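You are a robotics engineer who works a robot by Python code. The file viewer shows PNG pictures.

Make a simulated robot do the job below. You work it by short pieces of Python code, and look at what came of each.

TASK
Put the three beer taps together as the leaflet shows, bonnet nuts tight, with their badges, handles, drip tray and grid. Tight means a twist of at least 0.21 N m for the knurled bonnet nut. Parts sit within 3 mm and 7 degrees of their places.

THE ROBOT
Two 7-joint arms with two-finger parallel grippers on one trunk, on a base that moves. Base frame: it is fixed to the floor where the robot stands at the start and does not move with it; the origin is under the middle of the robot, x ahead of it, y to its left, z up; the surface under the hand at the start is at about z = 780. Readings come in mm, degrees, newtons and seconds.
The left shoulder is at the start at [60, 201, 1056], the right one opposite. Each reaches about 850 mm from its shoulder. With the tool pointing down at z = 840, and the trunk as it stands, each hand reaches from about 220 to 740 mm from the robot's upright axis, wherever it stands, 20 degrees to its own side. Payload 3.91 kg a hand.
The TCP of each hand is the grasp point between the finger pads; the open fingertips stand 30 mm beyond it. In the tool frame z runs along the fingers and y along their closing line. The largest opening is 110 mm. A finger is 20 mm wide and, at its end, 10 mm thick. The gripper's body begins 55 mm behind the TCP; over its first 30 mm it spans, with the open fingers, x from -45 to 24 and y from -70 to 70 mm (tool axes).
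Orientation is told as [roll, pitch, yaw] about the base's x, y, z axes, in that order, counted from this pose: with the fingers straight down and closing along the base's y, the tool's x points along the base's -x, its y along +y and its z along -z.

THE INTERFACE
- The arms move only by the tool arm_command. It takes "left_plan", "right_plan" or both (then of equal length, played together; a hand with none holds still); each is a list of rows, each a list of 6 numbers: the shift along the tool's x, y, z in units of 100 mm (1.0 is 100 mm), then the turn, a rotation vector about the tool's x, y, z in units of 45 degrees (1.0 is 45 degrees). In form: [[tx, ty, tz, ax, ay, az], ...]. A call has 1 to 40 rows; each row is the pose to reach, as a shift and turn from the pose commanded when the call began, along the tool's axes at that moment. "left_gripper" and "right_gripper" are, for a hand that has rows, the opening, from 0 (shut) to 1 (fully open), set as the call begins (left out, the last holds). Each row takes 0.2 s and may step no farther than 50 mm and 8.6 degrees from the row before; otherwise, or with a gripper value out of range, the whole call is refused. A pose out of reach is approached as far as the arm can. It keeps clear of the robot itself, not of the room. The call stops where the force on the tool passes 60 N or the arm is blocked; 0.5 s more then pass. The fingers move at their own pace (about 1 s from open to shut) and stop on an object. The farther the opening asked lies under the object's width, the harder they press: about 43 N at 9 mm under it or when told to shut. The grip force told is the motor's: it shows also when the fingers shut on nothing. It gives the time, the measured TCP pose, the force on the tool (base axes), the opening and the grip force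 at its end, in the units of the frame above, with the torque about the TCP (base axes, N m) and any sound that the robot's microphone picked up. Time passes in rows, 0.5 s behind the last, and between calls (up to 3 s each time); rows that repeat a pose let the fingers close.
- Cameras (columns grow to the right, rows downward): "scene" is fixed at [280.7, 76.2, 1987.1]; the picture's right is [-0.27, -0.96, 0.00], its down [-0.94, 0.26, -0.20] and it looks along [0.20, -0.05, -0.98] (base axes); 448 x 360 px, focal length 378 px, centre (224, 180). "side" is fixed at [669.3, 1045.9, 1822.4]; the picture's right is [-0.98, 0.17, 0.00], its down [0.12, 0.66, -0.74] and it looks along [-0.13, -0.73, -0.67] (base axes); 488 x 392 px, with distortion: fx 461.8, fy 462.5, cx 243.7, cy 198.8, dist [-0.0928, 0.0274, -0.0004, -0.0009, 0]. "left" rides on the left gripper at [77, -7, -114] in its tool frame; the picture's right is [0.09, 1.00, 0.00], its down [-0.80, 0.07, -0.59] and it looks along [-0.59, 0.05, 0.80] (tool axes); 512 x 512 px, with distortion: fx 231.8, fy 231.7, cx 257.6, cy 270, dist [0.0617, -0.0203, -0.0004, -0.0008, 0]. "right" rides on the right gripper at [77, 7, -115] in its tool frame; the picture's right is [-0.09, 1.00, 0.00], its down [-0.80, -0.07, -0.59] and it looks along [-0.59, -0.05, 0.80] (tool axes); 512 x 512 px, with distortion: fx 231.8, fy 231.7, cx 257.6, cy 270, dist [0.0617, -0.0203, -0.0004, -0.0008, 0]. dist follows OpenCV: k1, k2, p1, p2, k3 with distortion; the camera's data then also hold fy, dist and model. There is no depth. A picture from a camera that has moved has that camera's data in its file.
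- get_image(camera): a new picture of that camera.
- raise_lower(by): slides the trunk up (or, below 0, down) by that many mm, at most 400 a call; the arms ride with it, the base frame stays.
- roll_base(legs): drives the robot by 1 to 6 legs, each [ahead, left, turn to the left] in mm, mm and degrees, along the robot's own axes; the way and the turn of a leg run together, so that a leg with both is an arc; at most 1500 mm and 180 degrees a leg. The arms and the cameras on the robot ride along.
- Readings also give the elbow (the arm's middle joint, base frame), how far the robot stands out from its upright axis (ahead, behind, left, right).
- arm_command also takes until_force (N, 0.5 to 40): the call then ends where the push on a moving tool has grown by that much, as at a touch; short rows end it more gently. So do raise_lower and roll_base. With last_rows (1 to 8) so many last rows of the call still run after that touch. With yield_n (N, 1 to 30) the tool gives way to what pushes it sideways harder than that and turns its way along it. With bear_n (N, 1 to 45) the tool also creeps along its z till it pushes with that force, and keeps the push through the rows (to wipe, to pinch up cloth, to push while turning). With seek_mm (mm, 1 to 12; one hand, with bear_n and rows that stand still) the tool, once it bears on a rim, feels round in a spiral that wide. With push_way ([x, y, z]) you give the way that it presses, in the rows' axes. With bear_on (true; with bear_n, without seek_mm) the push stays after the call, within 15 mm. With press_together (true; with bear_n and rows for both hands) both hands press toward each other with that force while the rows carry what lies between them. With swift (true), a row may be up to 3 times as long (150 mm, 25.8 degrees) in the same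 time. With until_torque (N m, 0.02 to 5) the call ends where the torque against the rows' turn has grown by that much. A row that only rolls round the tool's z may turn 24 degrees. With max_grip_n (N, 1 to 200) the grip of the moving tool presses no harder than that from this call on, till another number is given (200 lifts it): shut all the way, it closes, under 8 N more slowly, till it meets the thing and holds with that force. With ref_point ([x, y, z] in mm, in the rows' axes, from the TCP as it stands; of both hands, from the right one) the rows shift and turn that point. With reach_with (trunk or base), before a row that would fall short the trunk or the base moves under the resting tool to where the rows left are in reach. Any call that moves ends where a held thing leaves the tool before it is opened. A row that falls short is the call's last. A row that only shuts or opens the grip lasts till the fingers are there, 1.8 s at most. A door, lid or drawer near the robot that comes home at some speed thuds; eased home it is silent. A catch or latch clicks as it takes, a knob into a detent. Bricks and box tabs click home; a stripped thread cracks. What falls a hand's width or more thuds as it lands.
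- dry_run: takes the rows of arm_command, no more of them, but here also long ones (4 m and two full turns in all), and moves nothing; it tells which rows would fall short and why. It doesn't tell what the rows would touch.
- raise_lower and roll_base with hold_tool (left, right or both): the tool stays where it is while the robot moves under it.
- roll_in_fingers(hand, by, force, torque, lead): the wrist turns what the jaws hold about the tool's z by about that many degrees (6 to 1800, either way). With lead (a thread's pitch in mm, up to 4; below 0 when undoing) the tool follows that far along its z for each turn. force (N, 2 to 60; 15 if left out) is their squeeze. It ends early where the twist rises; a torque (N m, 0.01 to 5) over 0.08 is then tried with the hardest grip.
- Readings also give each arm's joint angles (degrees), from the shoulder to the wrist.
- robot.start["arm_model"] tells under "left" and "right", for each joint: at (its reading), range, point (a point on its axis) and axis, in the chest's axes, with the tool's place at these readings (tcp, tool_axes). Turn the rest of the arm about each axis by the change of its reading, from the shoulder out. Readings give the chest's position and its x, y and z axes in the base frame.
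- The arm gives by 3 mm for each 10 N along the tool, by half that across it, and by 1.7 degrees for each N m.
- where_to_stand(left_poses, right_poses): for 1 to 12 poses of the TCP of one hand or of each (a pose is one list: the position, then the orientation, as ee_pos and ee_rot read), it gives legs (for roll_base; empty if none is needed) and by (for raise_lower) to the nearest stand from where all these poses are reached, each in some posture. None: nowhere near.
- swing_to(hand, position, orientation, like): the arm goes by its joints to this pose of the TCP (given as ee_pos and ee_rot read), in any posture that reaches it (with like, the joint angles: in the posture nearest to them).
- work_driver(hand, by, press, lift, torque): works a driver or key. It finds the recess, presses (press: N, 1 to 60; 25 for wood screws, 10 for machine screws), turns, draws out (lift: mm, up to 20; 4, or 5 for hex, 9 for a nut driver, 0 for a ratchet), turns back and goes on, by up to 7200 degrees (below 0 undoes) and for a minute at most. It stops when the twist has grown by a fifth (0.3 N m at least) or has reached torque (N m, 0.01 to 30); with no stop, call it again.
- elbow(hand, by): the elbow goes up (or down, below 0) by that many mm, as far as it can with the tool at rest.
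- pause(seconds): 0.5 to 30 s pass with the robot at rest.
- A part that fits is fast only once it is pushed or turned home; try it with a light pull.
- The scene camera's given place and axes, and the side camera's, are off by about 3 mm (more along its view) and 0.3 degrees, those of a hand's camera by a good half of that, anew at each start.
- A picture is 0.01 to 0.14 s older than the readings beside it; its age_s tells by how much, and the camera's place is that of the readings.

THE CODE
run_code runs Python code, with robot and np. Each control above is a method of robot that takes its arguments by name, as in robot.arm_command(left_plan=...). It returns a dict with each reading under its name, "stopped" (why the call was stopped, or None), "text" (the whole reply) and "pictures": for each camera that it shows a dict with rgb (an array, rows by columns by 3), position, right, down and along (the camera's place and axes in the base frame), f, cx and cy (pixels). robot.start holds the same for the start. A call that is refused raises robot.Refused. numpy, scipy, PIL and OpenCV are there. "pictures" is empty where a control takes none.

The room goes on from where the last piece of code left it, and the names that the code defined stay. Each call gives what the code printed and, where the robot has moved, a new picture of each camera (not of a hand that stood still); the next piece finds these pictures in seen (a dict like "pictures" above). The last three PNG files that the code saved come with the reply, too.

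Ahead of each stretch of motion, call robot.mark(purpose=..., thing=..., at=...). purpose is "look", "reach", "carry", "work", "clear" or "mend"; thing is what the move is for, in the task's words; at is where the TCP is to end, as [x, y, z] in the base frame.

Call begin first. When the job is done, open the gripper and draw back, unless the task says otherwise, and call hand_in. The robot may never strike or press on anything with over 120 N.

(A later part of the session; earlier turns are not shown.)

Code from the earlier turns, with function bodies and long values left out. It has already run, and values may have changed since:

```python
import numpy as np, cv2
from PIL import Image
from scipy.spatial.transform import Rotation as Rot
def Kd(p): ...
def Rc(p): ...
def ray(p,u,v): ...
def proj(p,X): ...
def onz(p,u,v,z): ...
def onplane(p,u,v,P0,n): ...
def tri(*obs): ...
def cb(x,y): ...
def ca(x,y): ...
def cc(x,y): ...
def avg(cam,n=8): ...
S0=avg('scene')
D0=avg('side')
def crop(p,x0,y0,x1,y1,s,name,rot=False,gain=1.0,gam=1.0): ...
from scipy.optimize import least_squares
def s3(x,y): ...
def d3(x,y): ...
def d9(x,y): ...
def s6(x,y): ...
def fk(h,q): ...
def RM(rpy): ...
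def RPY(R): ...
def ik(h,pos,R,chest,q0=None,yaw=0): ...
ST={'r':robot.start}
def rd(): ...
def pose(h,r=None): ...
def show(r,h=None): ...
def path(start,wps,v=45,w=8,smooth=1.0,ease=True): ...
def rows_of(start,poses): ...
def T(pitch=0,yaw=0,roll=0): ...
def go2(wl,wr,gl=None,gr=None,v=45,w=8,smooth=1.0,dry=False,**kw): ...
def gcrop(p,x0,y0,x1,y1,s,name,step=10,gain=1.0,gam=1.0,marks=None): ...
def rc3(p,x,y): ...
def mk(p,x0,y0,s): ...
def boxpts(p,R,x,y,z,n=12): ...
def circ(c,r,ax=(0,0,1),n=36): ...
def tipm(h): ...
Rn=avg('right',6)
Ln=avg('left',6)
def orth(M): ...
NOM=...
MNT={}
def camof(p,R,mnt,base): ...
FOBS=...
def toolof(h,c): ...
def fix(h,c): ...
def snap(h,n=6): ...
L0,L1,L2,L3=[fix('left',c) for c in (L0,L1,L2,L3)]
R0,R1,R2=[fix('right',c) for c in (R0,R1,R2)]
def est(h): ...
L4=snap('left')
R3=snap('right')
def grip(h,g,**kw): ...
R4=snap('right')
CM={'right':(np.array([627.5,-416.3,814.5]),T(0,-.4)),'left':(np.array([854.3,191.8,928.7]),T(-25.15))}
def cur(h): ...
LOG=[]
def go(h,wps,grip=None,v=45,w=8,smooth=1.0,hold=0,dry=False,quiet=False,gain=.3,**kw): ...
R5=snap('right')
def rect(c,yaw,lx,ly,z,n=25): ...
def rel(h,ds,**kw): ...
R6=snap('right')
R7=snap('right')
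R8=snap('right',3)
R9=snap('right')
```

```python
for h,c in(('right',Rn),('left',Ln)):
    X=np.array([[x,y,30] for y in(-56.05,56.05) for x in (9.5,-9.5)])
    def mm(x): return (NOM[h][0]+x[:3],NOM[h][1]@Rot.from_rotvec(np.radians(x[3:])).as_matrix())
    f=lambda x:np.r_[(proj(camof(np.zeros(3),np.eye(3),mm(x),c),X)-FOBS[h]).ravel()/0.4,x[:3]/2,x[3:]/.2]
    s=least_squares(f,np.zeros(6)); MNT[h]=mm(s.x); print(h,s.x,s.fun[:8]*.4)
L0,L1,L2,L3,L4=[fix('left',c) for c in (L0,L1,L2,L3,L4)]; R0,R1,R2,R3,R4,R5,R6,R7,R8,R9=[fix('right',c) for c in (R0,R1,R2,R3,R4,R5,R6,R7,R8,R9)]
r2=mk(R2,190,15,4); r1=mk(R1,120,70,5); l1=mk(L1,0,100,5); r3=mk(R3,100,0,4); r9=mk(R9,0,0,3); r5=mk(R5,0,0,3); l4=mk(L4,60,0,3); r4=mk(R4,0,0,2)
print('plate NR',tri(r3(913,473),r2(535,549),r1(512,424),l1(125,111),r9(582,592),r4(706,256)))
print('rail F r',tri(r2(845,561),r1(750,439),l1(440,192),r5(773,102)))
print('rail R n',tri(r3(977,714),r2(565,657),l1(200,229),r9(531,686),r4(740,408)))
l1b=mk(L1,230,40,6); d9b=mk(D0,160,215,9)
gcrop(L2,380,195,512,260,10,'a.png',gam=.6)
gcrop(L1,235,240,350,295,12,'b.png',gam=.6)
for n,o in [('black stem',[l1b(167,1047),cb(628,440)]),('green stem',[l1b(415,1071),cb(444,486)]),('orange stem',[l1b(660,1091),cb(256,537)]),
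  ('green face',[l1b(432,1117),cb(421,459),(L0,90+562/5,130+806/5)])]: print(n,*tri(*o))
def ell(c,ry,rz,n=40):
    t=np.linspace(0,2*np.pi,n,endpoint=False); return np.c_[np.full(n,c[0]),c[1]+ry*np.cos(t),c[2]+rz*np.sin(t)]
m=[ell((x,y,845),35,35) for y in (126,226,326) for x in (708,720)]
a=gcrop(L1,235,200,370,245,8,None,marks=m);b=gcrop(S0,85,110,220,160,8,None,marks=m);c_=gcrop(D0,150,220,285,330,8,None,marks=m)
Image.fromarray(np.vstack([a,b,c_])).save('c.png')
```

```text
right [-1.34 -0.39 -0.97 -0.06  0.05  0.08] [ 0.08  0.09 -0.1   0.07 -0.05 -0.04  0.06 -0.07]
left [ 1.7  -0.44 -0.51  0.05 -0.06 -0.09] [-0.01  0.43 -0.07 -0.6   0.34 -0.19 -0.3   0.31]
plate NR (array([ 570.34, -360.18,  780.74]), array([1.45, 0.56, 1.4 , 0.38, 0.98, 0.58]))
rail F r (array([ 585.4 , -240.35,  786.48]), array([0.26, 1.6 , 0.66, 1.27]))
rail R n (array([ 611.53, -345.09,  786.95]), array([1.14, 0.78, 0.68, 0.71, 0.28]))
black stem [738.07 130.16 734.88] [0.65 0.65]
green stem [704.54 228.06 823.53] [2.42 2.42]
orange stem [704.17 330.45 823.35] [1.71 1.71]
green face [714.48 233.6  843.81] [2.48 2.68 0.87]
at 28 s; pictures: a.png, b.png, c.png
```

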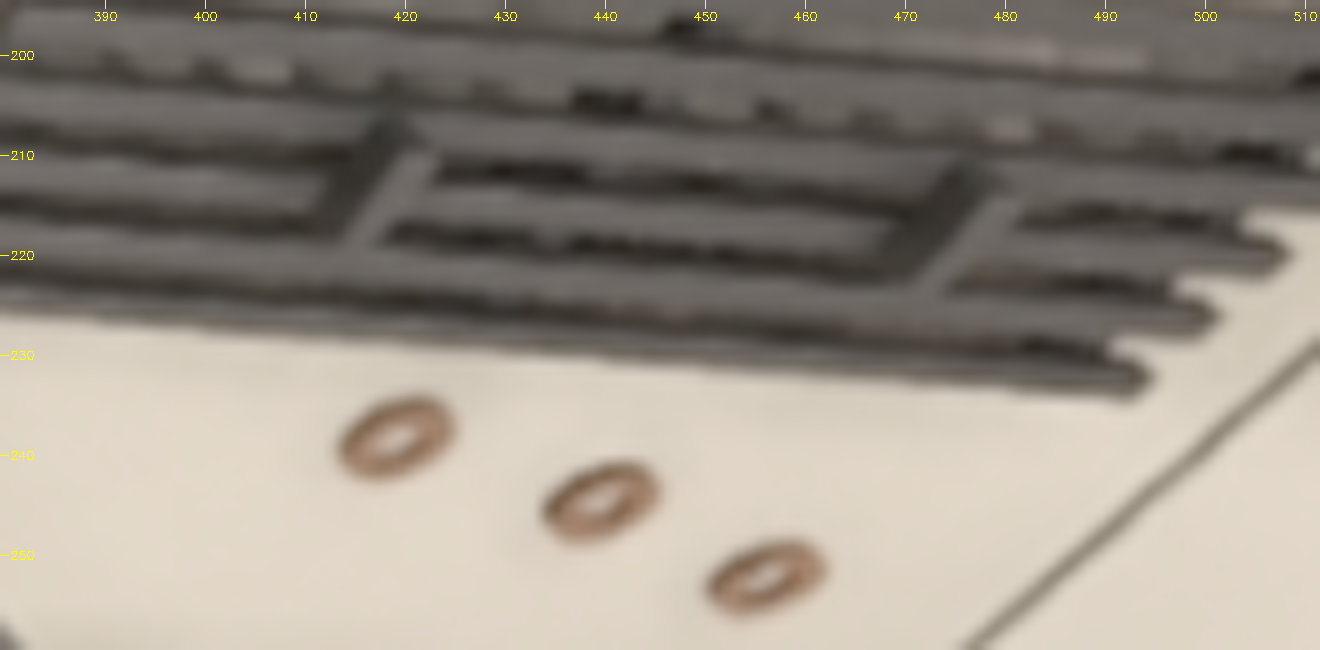

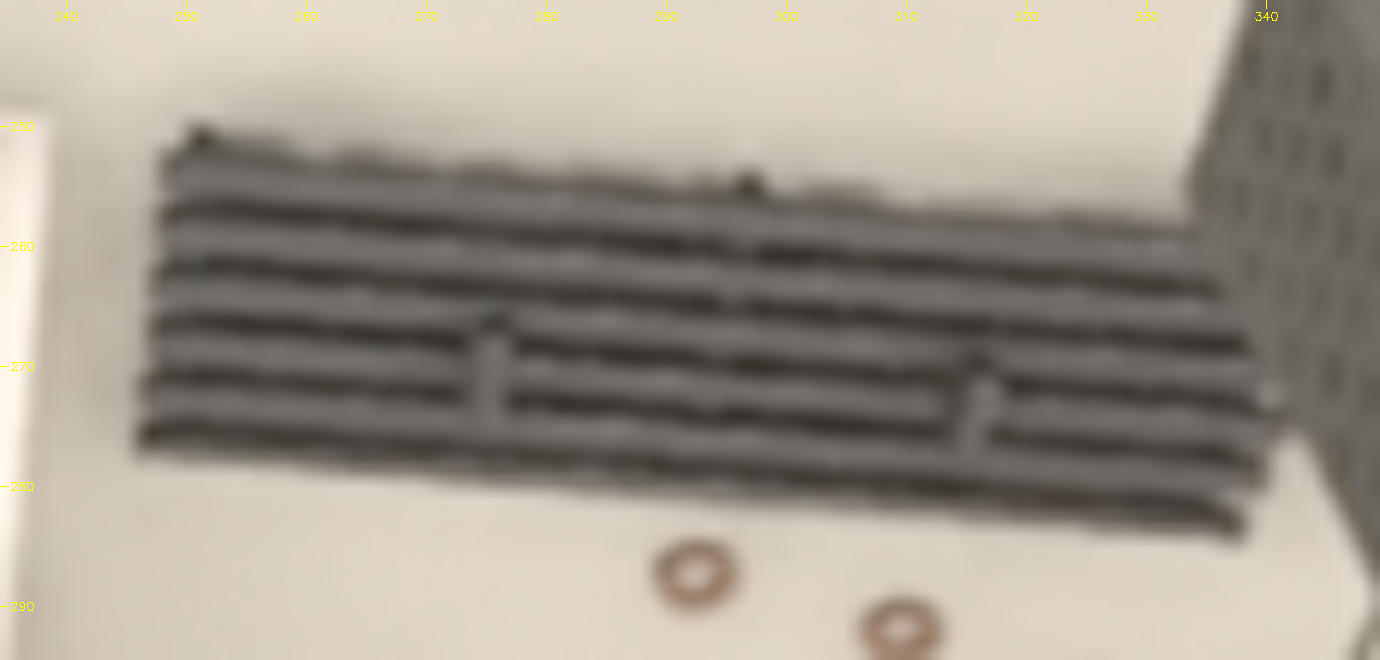

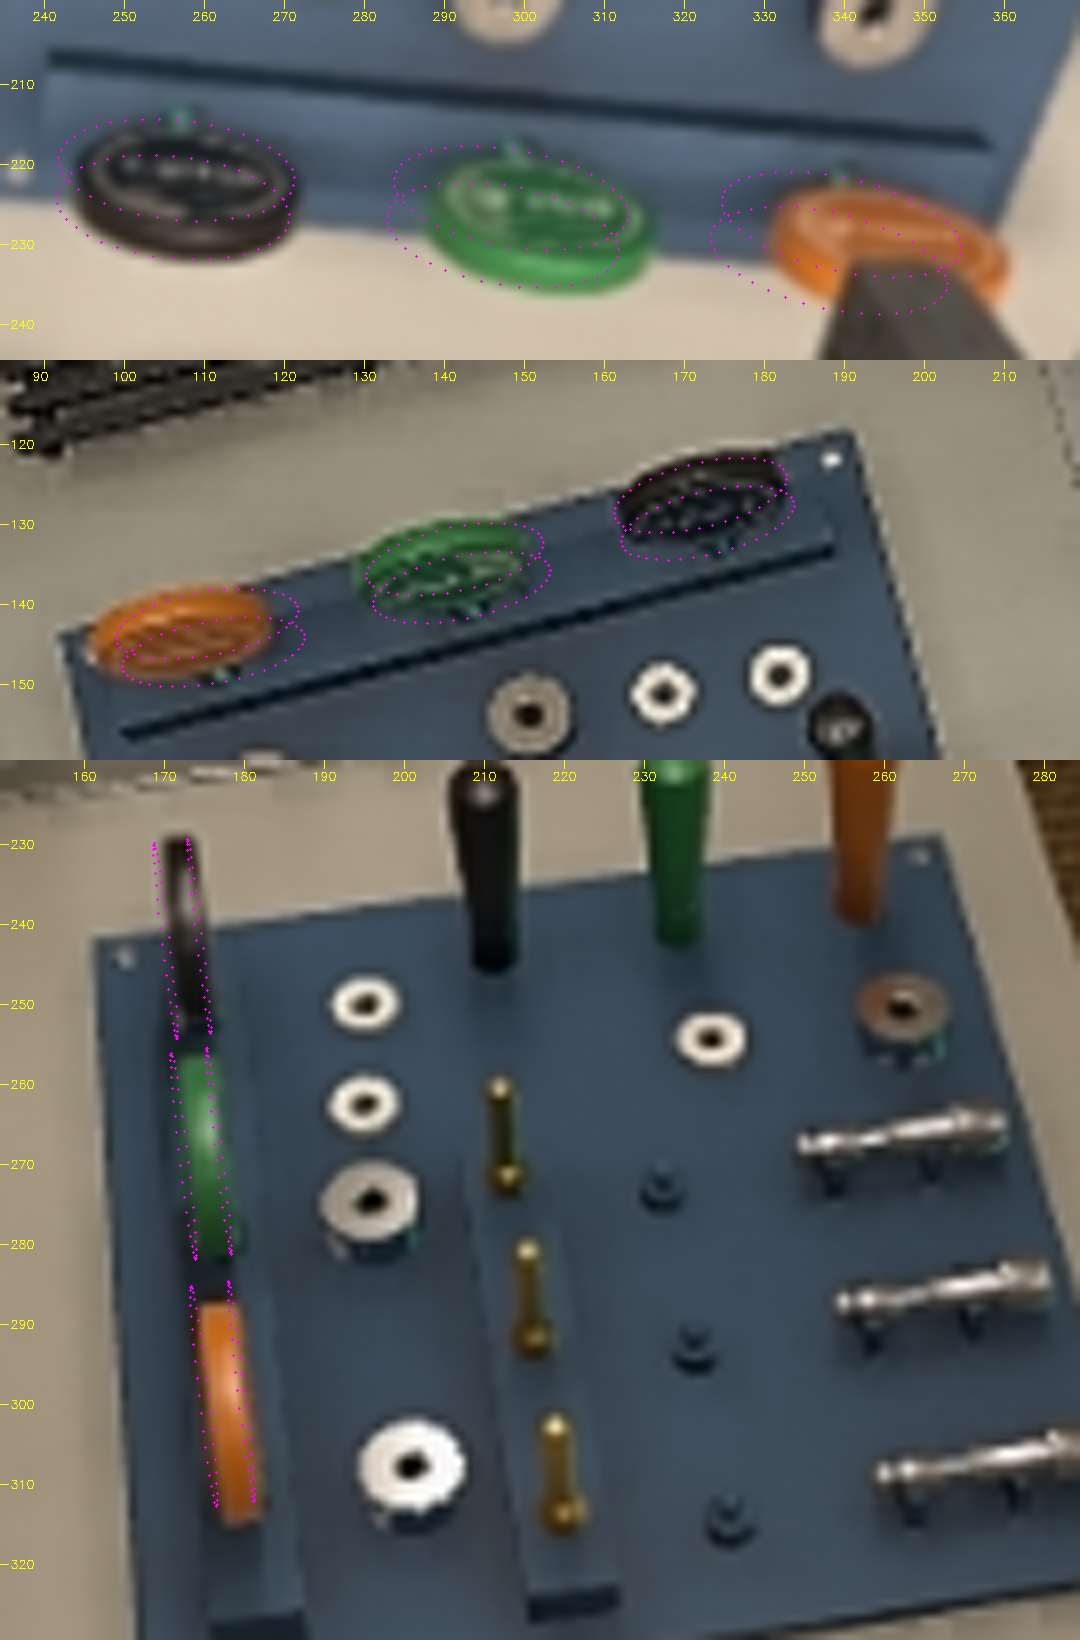

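```python
l2k=mk(L2,380,195,10); l1k=mk(L1,235,240,12)
print('knob top near',tri((L4,267.8,154.2),l2k(423,153),l1k(494,338)))
print('knob top far',tri((L4,265.5,175),l2k(360,238)))
print('knob base near',tri((L4,267.8,143),l2k(393,113)))
print('knobL top near',tri(l4(1033,490),l2k(1000,195),l1k(984,380)))
print('FL corner',tri(l4(1155,616),l2k(1145,398),l1k(1243,545)))
print('ring',tri(l4(759,629),l2k(396,437),l1k(696,574)))
for z in (794,796,798): print(z,[onz(*l4(*q),z) for q in [(296,258),(368,548),(1155,616),(1345,450)]])
print('rib bottom',onz(*l4(350,217),780),onz(*l4(866,280),780))
print(L4['tool'][0])
```

```text
knob top near (array([863.54, 195.88, 814.08]), array([1.58, 0.61, 1.02]))
knob top far (array([884.93, 196.54, 814.  ]), array([1.43, 1.43]))
knob base near (array([863.57, 196.08, 800.16]), array([0.84, 0.84]))
knobL top near (array([864.83, 316.62, 811.7 ]), array([0.93, 0.8 , 0.89]))
FL corner (array([917.24, 398.93, 802.77]), array([1.12, 1.01, 0.9 ]))
ring (array([959.93, 266.58, 780.42]), array([0.9 , 0.83, 0.07]))
794 [array([833.87, 109.38, 794.  ]), array([923.28, 108.29, 794.  ]), array([925.15, 409.9 , 794.  ]), array([856.16, 411.8 , 794.  ])]
796 [array([832.91, 110.1 , 796.  ]), array([921.45, 109.02, 796.  ]), array([923.29, 407.69, 796.  ]), array([854.97, 409.58, 796.  ])]
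798 [array([831.94, 110.82, 798.  ]), array([919.61, 109.75, 798.  ]), array([921.44, 405.49, 798.  ]), array([853.79, 407.36, 798.  ])]
rib bottom [829.98 120.95 780.  ] [830.68 257.11 780.  ]
[854.8  191.25 929.26]
at 28 s; pictures: none, as the robot has not moved
```

```python
robot.mark(purpose='reach',thing='grid',at=[860,196,832])
CM['left']=(np.array([854.0,192,929.]),T(-25.15))
go('left',[([860,196,843],T(-25))],grip=.25,v=30)
L5=snap('left'); print(L5['tool'][0])
gcrop(L5,130,120,400,300,5,'a.png',gam=.6,marks=[np.array([[863.5,196,813.5],[887,196,813.5],[863.5,196,800]])])
```

```text
left pos [861.4, 196.4, 843.6] rot [0.0, -25.1, 0.0] F [0.1, 0.8, 0.1] T [-0.02, -0.01, -0.02] open 28.0 grip 0.0
  t 28.9 stopped None ["left joints allow a turn about the tool's z of: [170.0, -210.0]"]
  est-cmd [2.07 0.28 0.82] [ 0.   -0.11 -0.03]
[862.74 196.17 844.03]
at 29 s; pictures: scene, left, side, a.png
```

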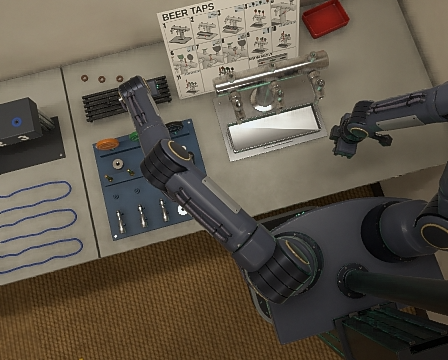

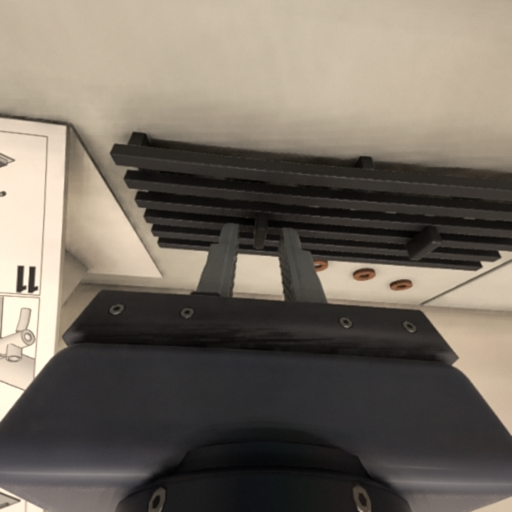

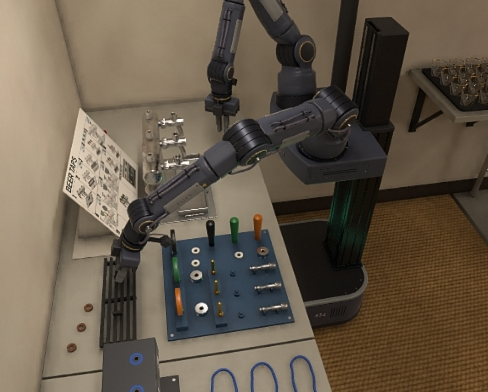

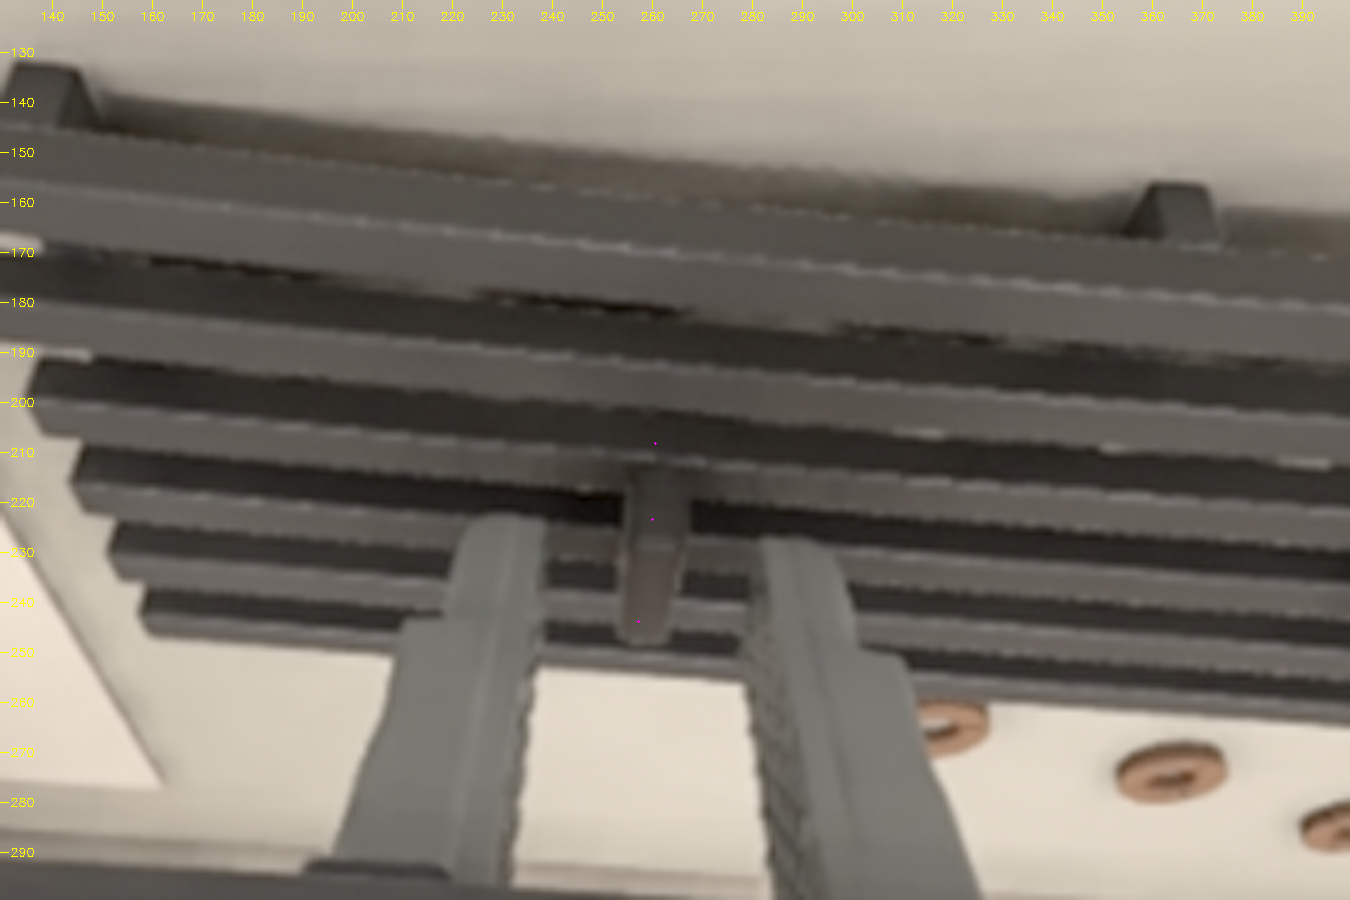

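```python
r=rel('left',[(1,0.3,-15,3)],until_force=3)
print(est('left')[0])
grip('left',0)
L6=snap('left'); print(L6['tool'][0])
gcrop(L6,60,120,512,300,3,'a.png',gam=.6,step=20)
```

```text
left pos [860.9, 196.6, 832.4] rot [0.0, -25.1, 0.0] F [-0.1, -0.3, 0.8] T [0.0, -0.05, -0.04] open 28.0 grip 0.0
  t 30.7 stopped stopped in row 7 (left hand): the force on the tool changed by as much as was asked; the commanded pose now lies on the row's line, as far along as the tool got ["left joints allow a turn about the tool's z of: [170.0, -210.0]", "stopped in row 7 (left hand): the force on the tool changed by as much as was asked; the commanded pose now lies on the row's line, as far along as the tool got"]
  est-cmd [ 0.23 -0.38  4.67] [-0.01 -0.1  -0.03]
[861.85 196.01 832.91]
left pos [860.6, 196.7, 832.4] rot [0.1, -25.1, 0.0] F [0.3, -0.7, 1.2] T [0.11, 0.01, -0.01] open 7.3 grip 43.0
  t 31.9 stopped None ["left joints allow a turn about the tool's z of: [170.0, -210.0]"]
[862.43 195.43 833.42]
at 32 s; pictures: scene, left, side, a.png
```

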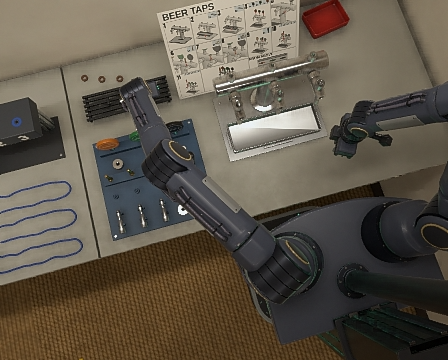

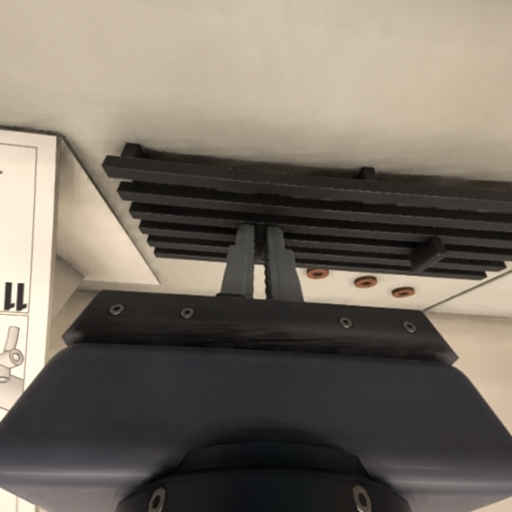

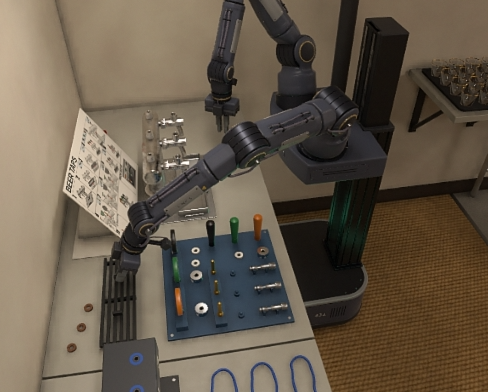

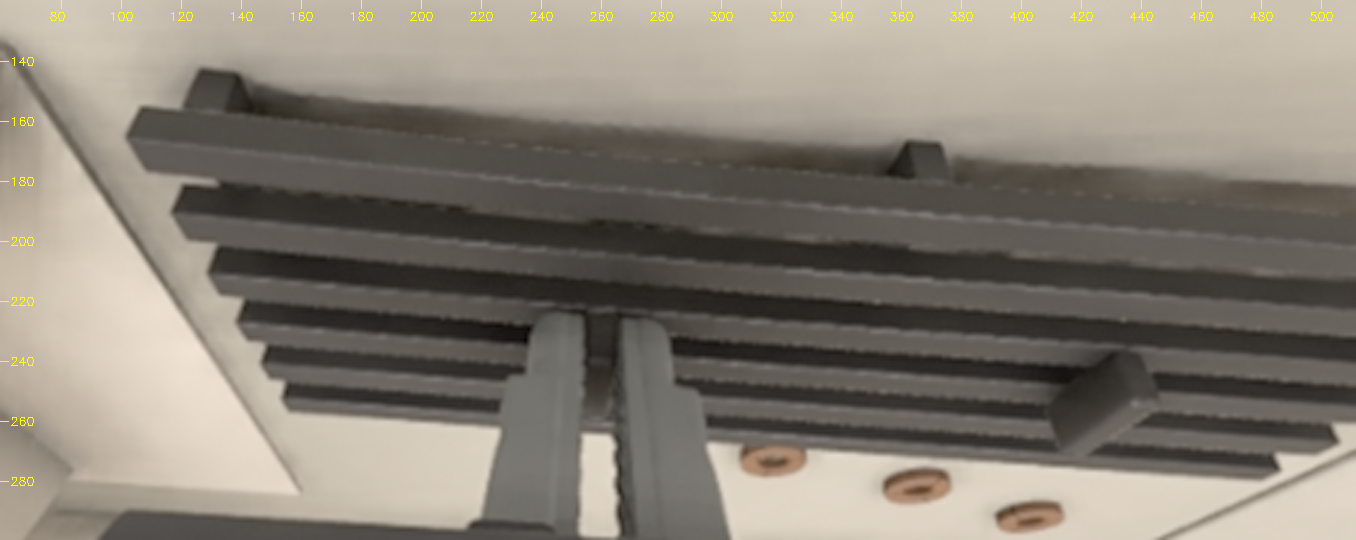

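```python
l6=mk(L6,60,120,3); zg=L6['tool'][0][2]-31.4
C=[onz(*l6(*q),zg) for q in [(127,136),(285,408),(1270,477)]]
print([c-L6['tool'][0] for c in C], onz(*l6(1350,213),zg)-L6['tool'][0])
print('ribs',[onz(*l6(*q),zg-20)-L6['tool'][0] for q in [(221,70),(923,142)]])
def go2(wl,wr,gl=None,gr=None,v=45,w=8,smooth=1.0,dry=False,**kw):
    sl,sr=cur('left'),cur('right')
    pl,pr=path(sl,wl,v,w,smooth),path(sr,wr,v,w,smooth)
    n=max(len(pl),len(pr)); pl+=[pl[-1]]*(n-len(pl)); pr+=[pr[-1]]*(n-len(pr))
    a=dict(left_plan=[[float(x) for x in q] for q in rows_of(sl,pl)],right_plan=[[float(x) for x in q] for q in rows_of(sr,pr)])
    if dry:
        r=robot.dry_run(**a); print(n,r['text']); return r
    if gl is not None:a['left_gripper']=gl
    if gr is not None:a['right_gripper']=gr
    r=robot.arm_command(**a,**kw); ST['r']=r; show(r)
    for h,ps in(('left',pl),('right',pr)):
        e=est(h); d=e[0]-ps[-1][0]; print(h,'est-cmd',d)
        CM[h]=e if (r['stopped'] or np.linalg.norm(d)>5) else (ps[-1][0]+.3*d,ps[-1][1])
    return r
CM['left']=(np.array([861.2,196.3,832.6]),T(-25.1))
G=T(-25.1)
WL=[([861,196.3,865],G,25),([800,196,965],G),([610,150,965],G),([555,0,965],G),([555,-170,950],G),([560,-250,885],G)]
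WR=[([520,-440,1000],T(-30,66)),([602,-465,1069],T(-68,72))]
go2(WL,WR,dry=True)
ch=np.array([162.5,-231,1136])
q,e,a=ik('right',WR[-1][0],WR[-1][1],ch,rd()['right_joint angles']); print(q,e,a,fk('right',q)[2][3]+ch, rd()['right_joint angles'],rd()['right_elbow'])
```

```text
[array([-32.79, -83.61, -31.4 ]), array([ 54.25, -84.62, -31.4 ]), array([ 54.99, 203.23, -31.4 ])] [-38.58 128.47 -31.4 ]
ribs [array([-32.59, -73.84, -51.4 ]), array([-31.7 ,  59.91, -51.4 ])]
19 every row is in reach
[ 82.75  60.79  81.59 107.24 -14.79  49.36 -81.77] 0.0033093182518230645 0.001023411442074338 [ 258.22 -764.63 1190.56] [-25.2, 38.5, -8.1, 125.9, -32.9, 26.2, -10.3] [413.5, -435.0, 1413.7]
at 32 s; pictures: scene, side
```

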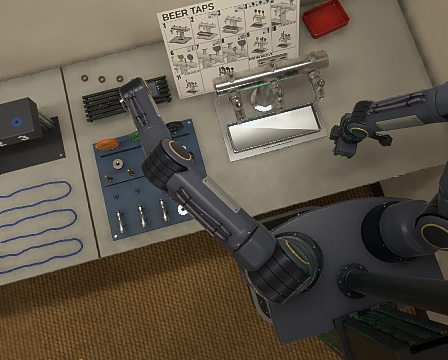

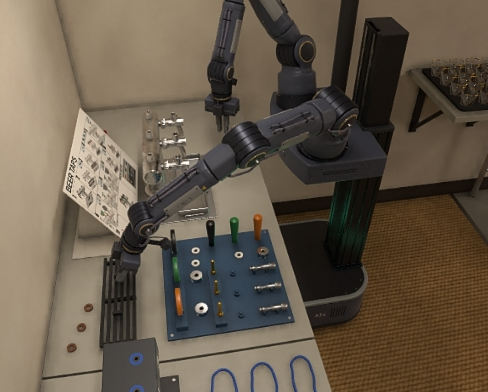

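```python
def simq(h,wps):
    q=np.array(rd()[h+'_joint angles']); out=[]
    for p,R in path(cur(h),wps):
        q,e,a=ik(h,p,R,ch,q); out.append(fk(h,q)[2][3]+ch)
    return q,np.array(out)
WR=[([520,-440,990],T(-25,50)),([590,-480,1040],T(-55,40))]
q,o=simq('right',WR); print(q,o[-1],o[:,1].min())
if o[:,1].min()<-690:
    WR=[([540,-480,1020],T(-30,45))]; q,o=simq('right',WR); print(q,o[-1],o[:,1].min())
robot.mark(purpose='carry',thing='grid',at=[630,-250,838])
go2(WL,WR,gr=1.0,v=42)
print(rd()['right_elbow'],rd()['right_joint angles'])
L7=snap('left'); print(L7['tool'][0]); R10=snap('right')
gcrop(L7,0,60,512,300,3,'a.png',gam=.7,step=20)
crop(R10,0,0,512,300,3,'b.png',rot=True)
```

```text
[ 86.59  34.6   70.12 127.86  11.43  10.13 -87.23] [ 232.25 -708.63 1331.67] -708.6308533777972
[ 38.85  10.35  20.21 129.04  13.16  22.91 -79.53] [ 267.97 -583.09 1435.46] -583.0923394282892
left pos [560.0, -247.7, 881.2] rot [0.3, -25.1, -0.1] F [0.7, -0.2, -0.6] T [-0.11, -0.02, -0.01] open 7.2 grip 43.2
right pos [540.5, -480.8, 1017.3] rot [0.0, -30.0, 45.2] F [0.5, -0.9, -0.7] T [0.01, 0.01, 0.01] open 109.7 grip 0.1
  t 37.2 stopped None ["left joints allow a turn about the tool's z of: [280.0, -220.0]", "right joints allow a turn about the tool's z of: [300.0, -170.0]"]
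left est-cmd [ 0.21  2.58 -3.99]
right est-cmd [ 0.45 -0.47 -2.71]
[265.0, -587.7, 1432.0] [44.6, 10.5, 25.8, 129.2, 11.1, 22.7, -78.1]
[ 560.42 -247.13  880.82]
at 37 s; pictures: scene, right, left, side, a.png, b.png
```

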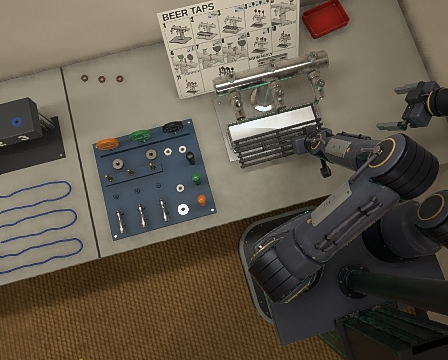

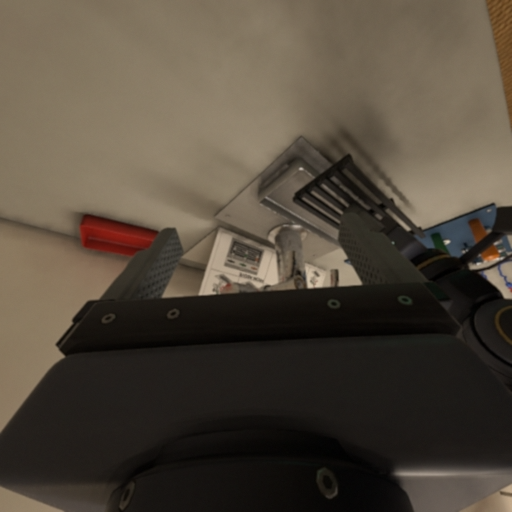

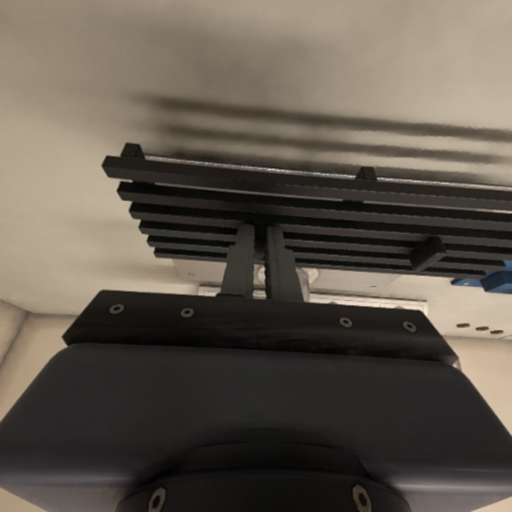

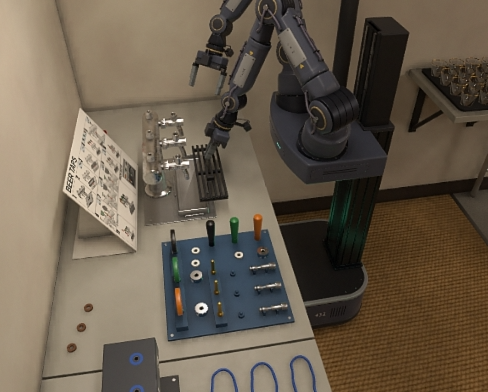

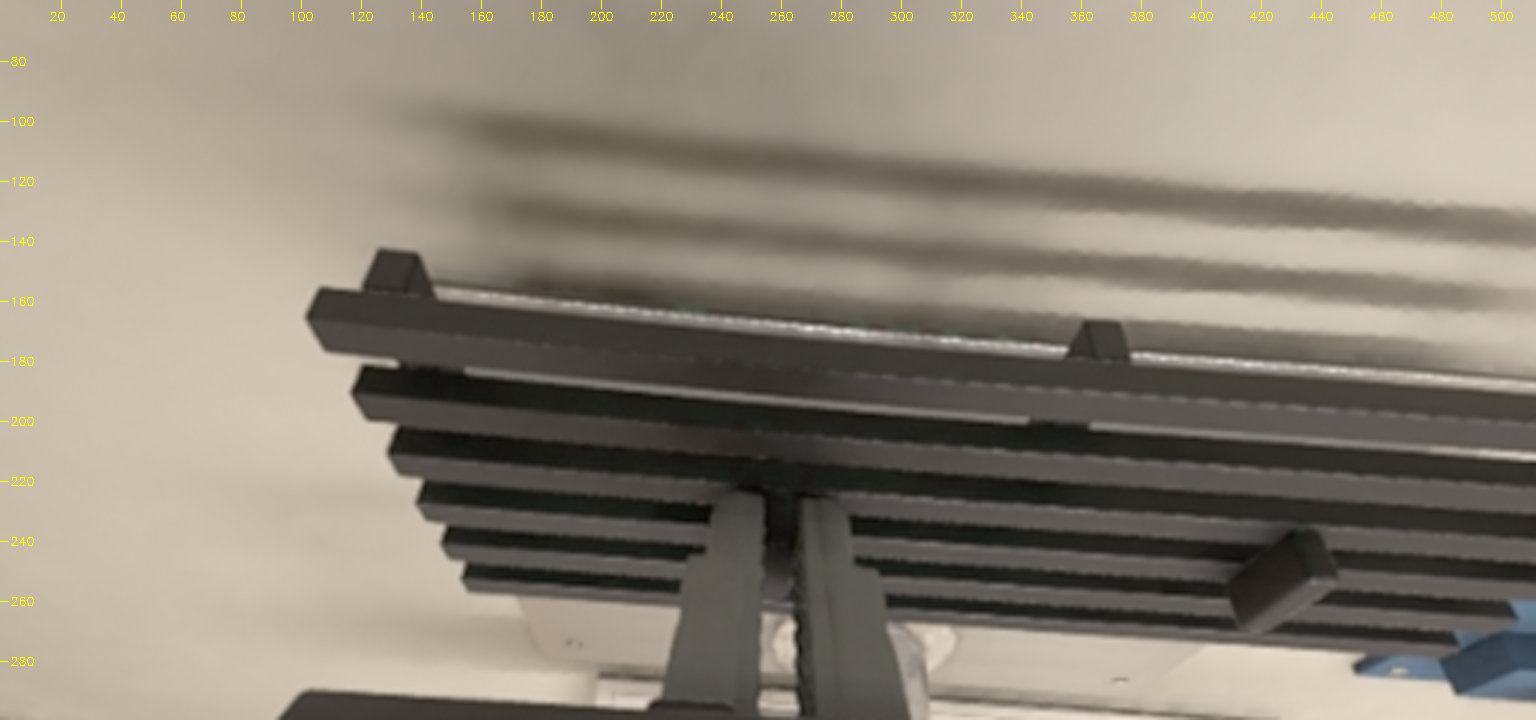

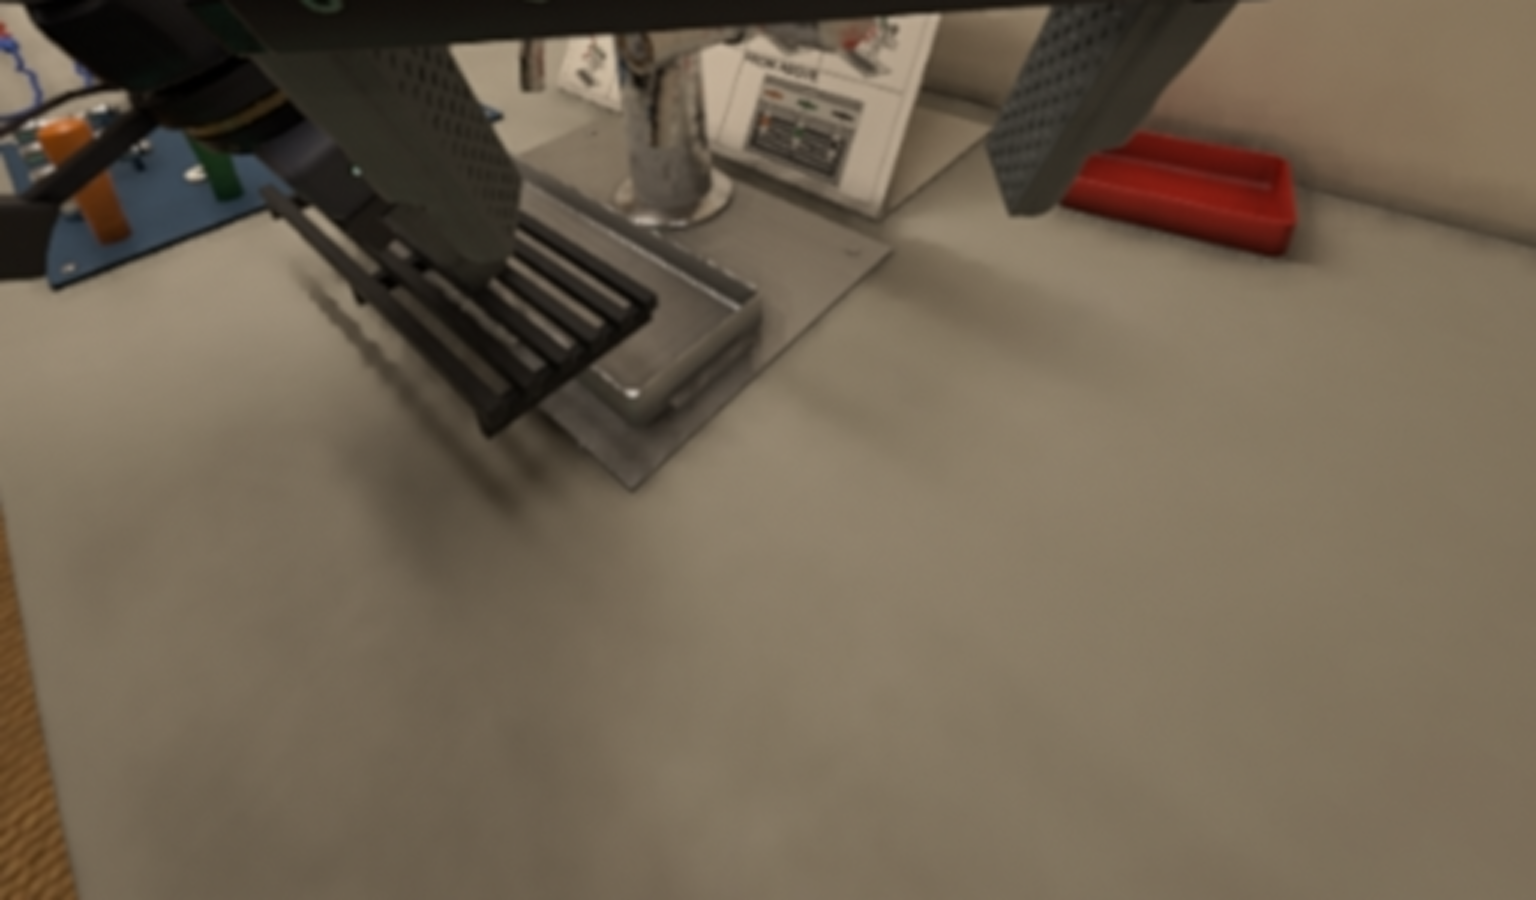

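```python
CM['left']=est('left'); print(CM['left'][0])
go('left',[([600,-250,868],G,30),([629.5,-250,865],G,20)])
L8=snap('left'); R11=snap('right'); print(L8['tool'][0])
gcrop(L8,60,120,512,300,3,'a.png',gam=.7,step=20)
gcrop(R11,240,130,400,260,8,'b.png',gam=.7)
gcrop(avg('side',6),160,130,240,230,10,'c.png',gam=.8)
```

```text
[ 560.21 -247.42  881.01]
left pos [628.9, -254.2, 866.0] rot [0.4, -25.0, -0.1] F [-1.3, -0.5, -1.7] T [-0.09, 0.02, 0.01] open 7.2 grip 42.9
  t 38.4 stopped None ["left joints allow a turn about the tool's z of: [280.0, -200.0]"]
  est-cmd [-0.71 -4.38  1.25] [0.36 0.06 0.01]
[ 628.69 -254.56  866.49]
at 38 s; pictures: scene, left, side, a.png, b.png, c.png
```

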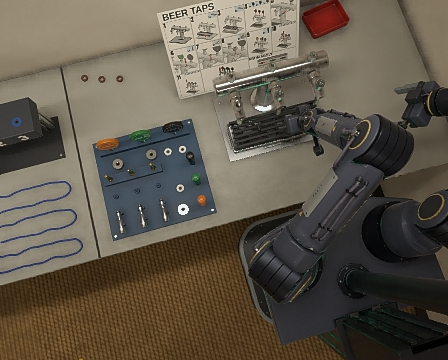

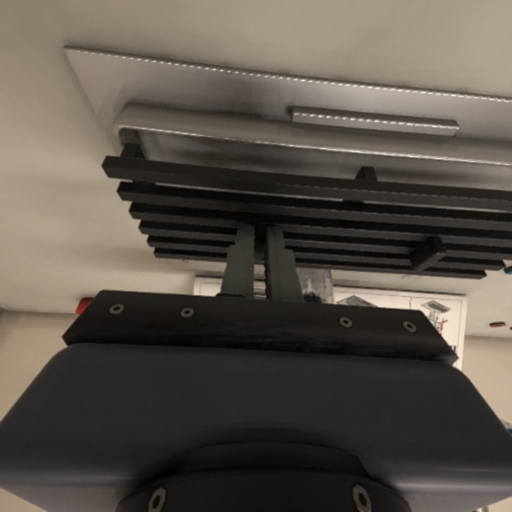

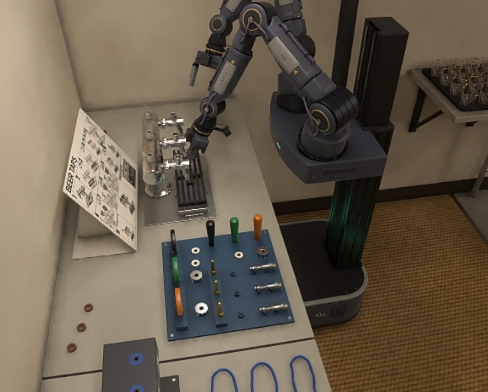

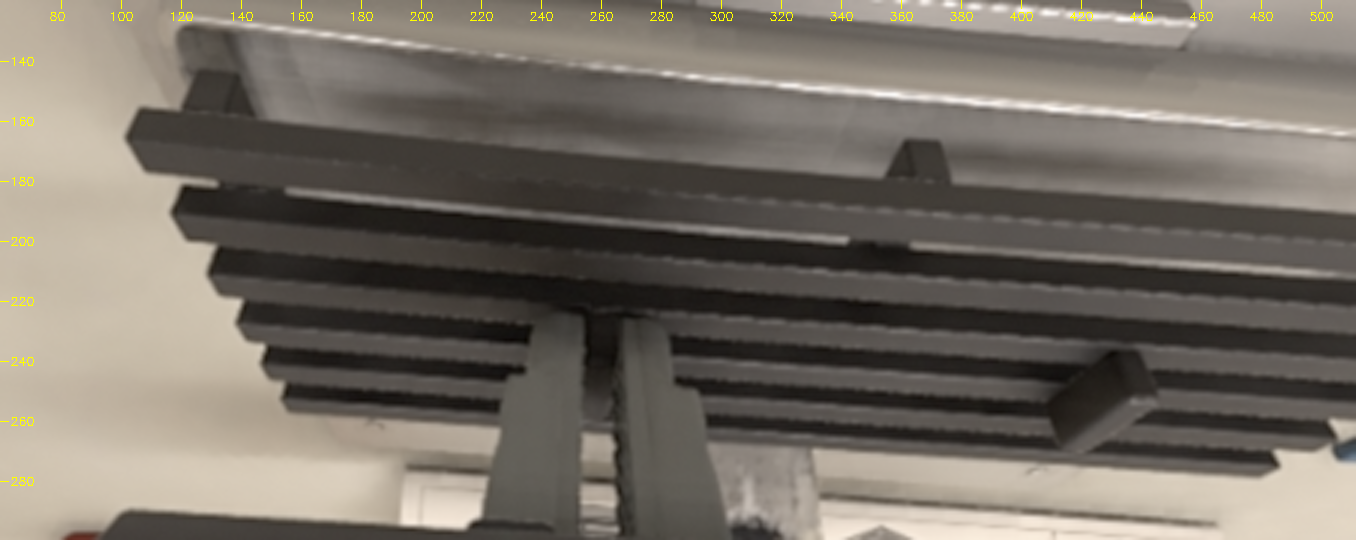

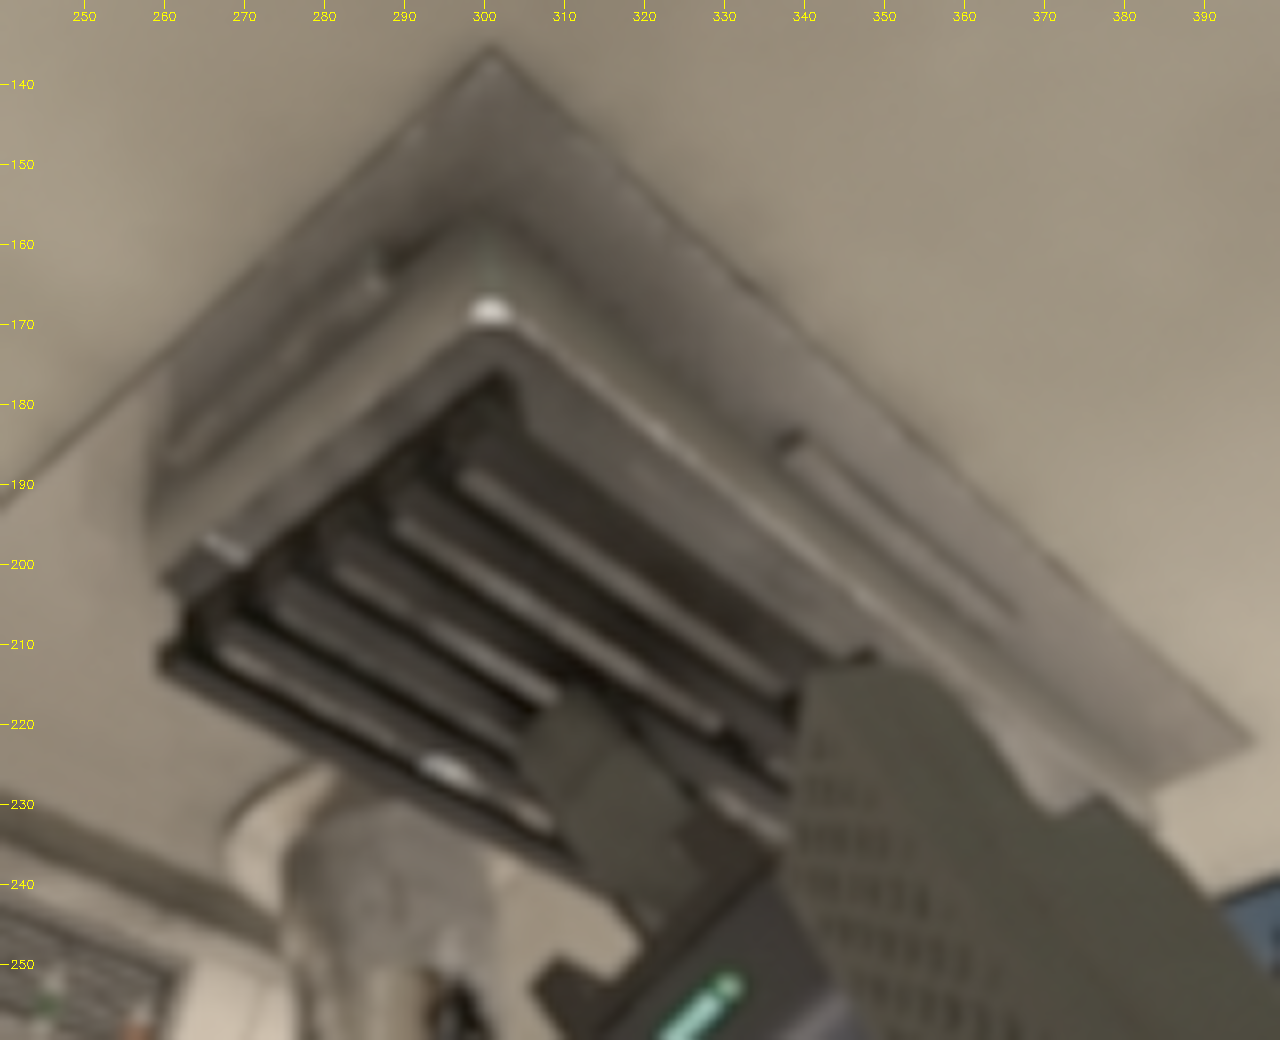

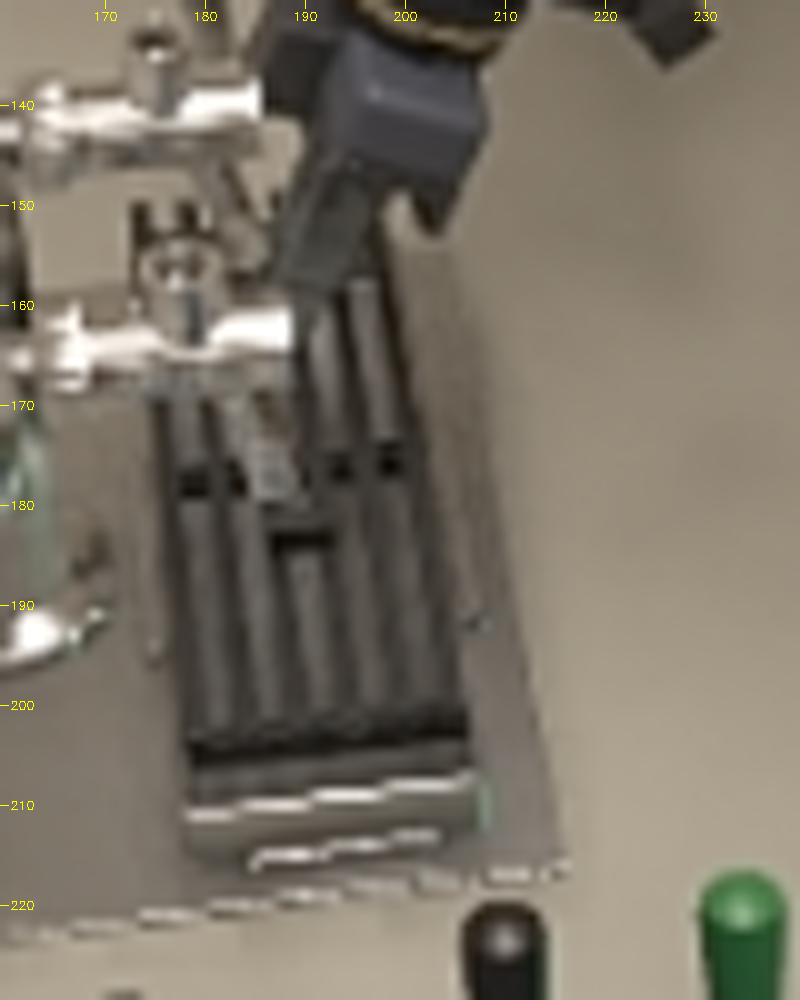

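```python
gcrop(L8,50,30,180,180,8,'a.png',gam=.7); gcrop(L8,280,90,512,180,6,'b.png',gam=.7)
l8=mk(L8,60,120,3)
print('corner',onz(L8,64.3,46.5,782))
print('rim',[onz(*l8(*q),803) for q in [(260,29),(900,95),(1340,133),(179,45),(186,68)]])
r=rd(); p,R,_=fk('left',r['left_joint angles']); C=np.array(r['chest axes']).T; print(C@p+r['chest position'],r['chest position'],r['robot x, y, heading'])
for (h,c,e,r) in LOG: 
    p,R,_=fk(h,r[h+'_joint angles']); C=np.array(r['chest axes']).T
    print(h,c[0],np.array(r[h+'_ee_pos']),C@p+r['chest position'],np.array(r['chest position']),r['robot x, y, heading'],r['chest axes'][0])
```

```text
corner [ 570.32 -360.32  782.  ]
rim [array([ 595.1 , -323.64,  803.  ]), array([ 595.94, -197.31,  803.  ]), array([ 597.14, -104.38,  803.  ]), array([ 600.14, -340.53,  803.  ]), array([ 604.85, -341.25,  803.  ])]
[ 627.1  -254.54  867.71] [160.9, -232.7, 1136.0] [158.3, -231.0, 0.6]
right [ 593.3 -144.4  832. ] [ 594.8 -141.4  830.7] [ 593.62 -142.25  830.29] [ 163.  -229.3 1135.2] [158.3, -231.0, 0.6] [1.0, 0.0063, -0.0029]
right [ 593.39 -142.88  812.53] [ 592.5 -144.3  821.4] [ 591.18 -144.89  822.75] [ 162.9 -229.2 1135.1] [158.3, -231.0, 0.6] [1.0, 0.0064, -0.0028]
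right [ 593.22 -143.17  812.24] [ 593.7 -143.4  821.8] [ 593.04 -143.55  823.14] [ 162.9 -229.3 1135.2] [158.3, -231.0, 0.6] [1.0, 0.0063, -0.0028]
right [ 593.46 -143.46  819.24] [ 593.9 -143.4  821.7] [ 592.94 -143.61  822.62] [ 162.5 -229.3 1135.3] [158.3, -231.0, 0.6] [1.0, 0.0064, -0.0024]
right [ 593.8 -143.4  822.5] [ 593.2 -144.6  822.1] [ 592.   -144.21  822.96] [ 162.7 -229.3 1135.2] [158.3, -231.0, 0.6] [1.0, 0.0063, -0.0026]
right [ 500. -330.  930.] [ 503.3 -330.7  929.9] [ 501.4  -331.98  930.22] [ 162.8 -230.5 1135.6] [158.3, -231.0, 0.6] [1.0, 0.0064, -0.0024]
left [860. 196. 843.] [861.4 196.4 843.6] [859.51 195.08 844.23] [ 162.9 -230.4 1135.7] [158.3, -231.0, 0.6] [1.0, 0.0063, -0.0024]
left [861.62 196.39 828.24] [860.9 196.6 832.4] [860.76 195.68 833.98] [ 162.8 -230.5 1135.6] [158.3, -231.0, 0.6] [1.0, 0.0063, -0.0023]
left [ 629.5 -250.   865. ] [ 628.9 -254.2  866. ] [ 627.1  -254.54  867.71] [ 160.9 -232.7 1136. ] [158.3, -231.0, 0.6] [1.0, 0.0063, -0.0016]
at 38 s; pictures: a.png, b.png
```

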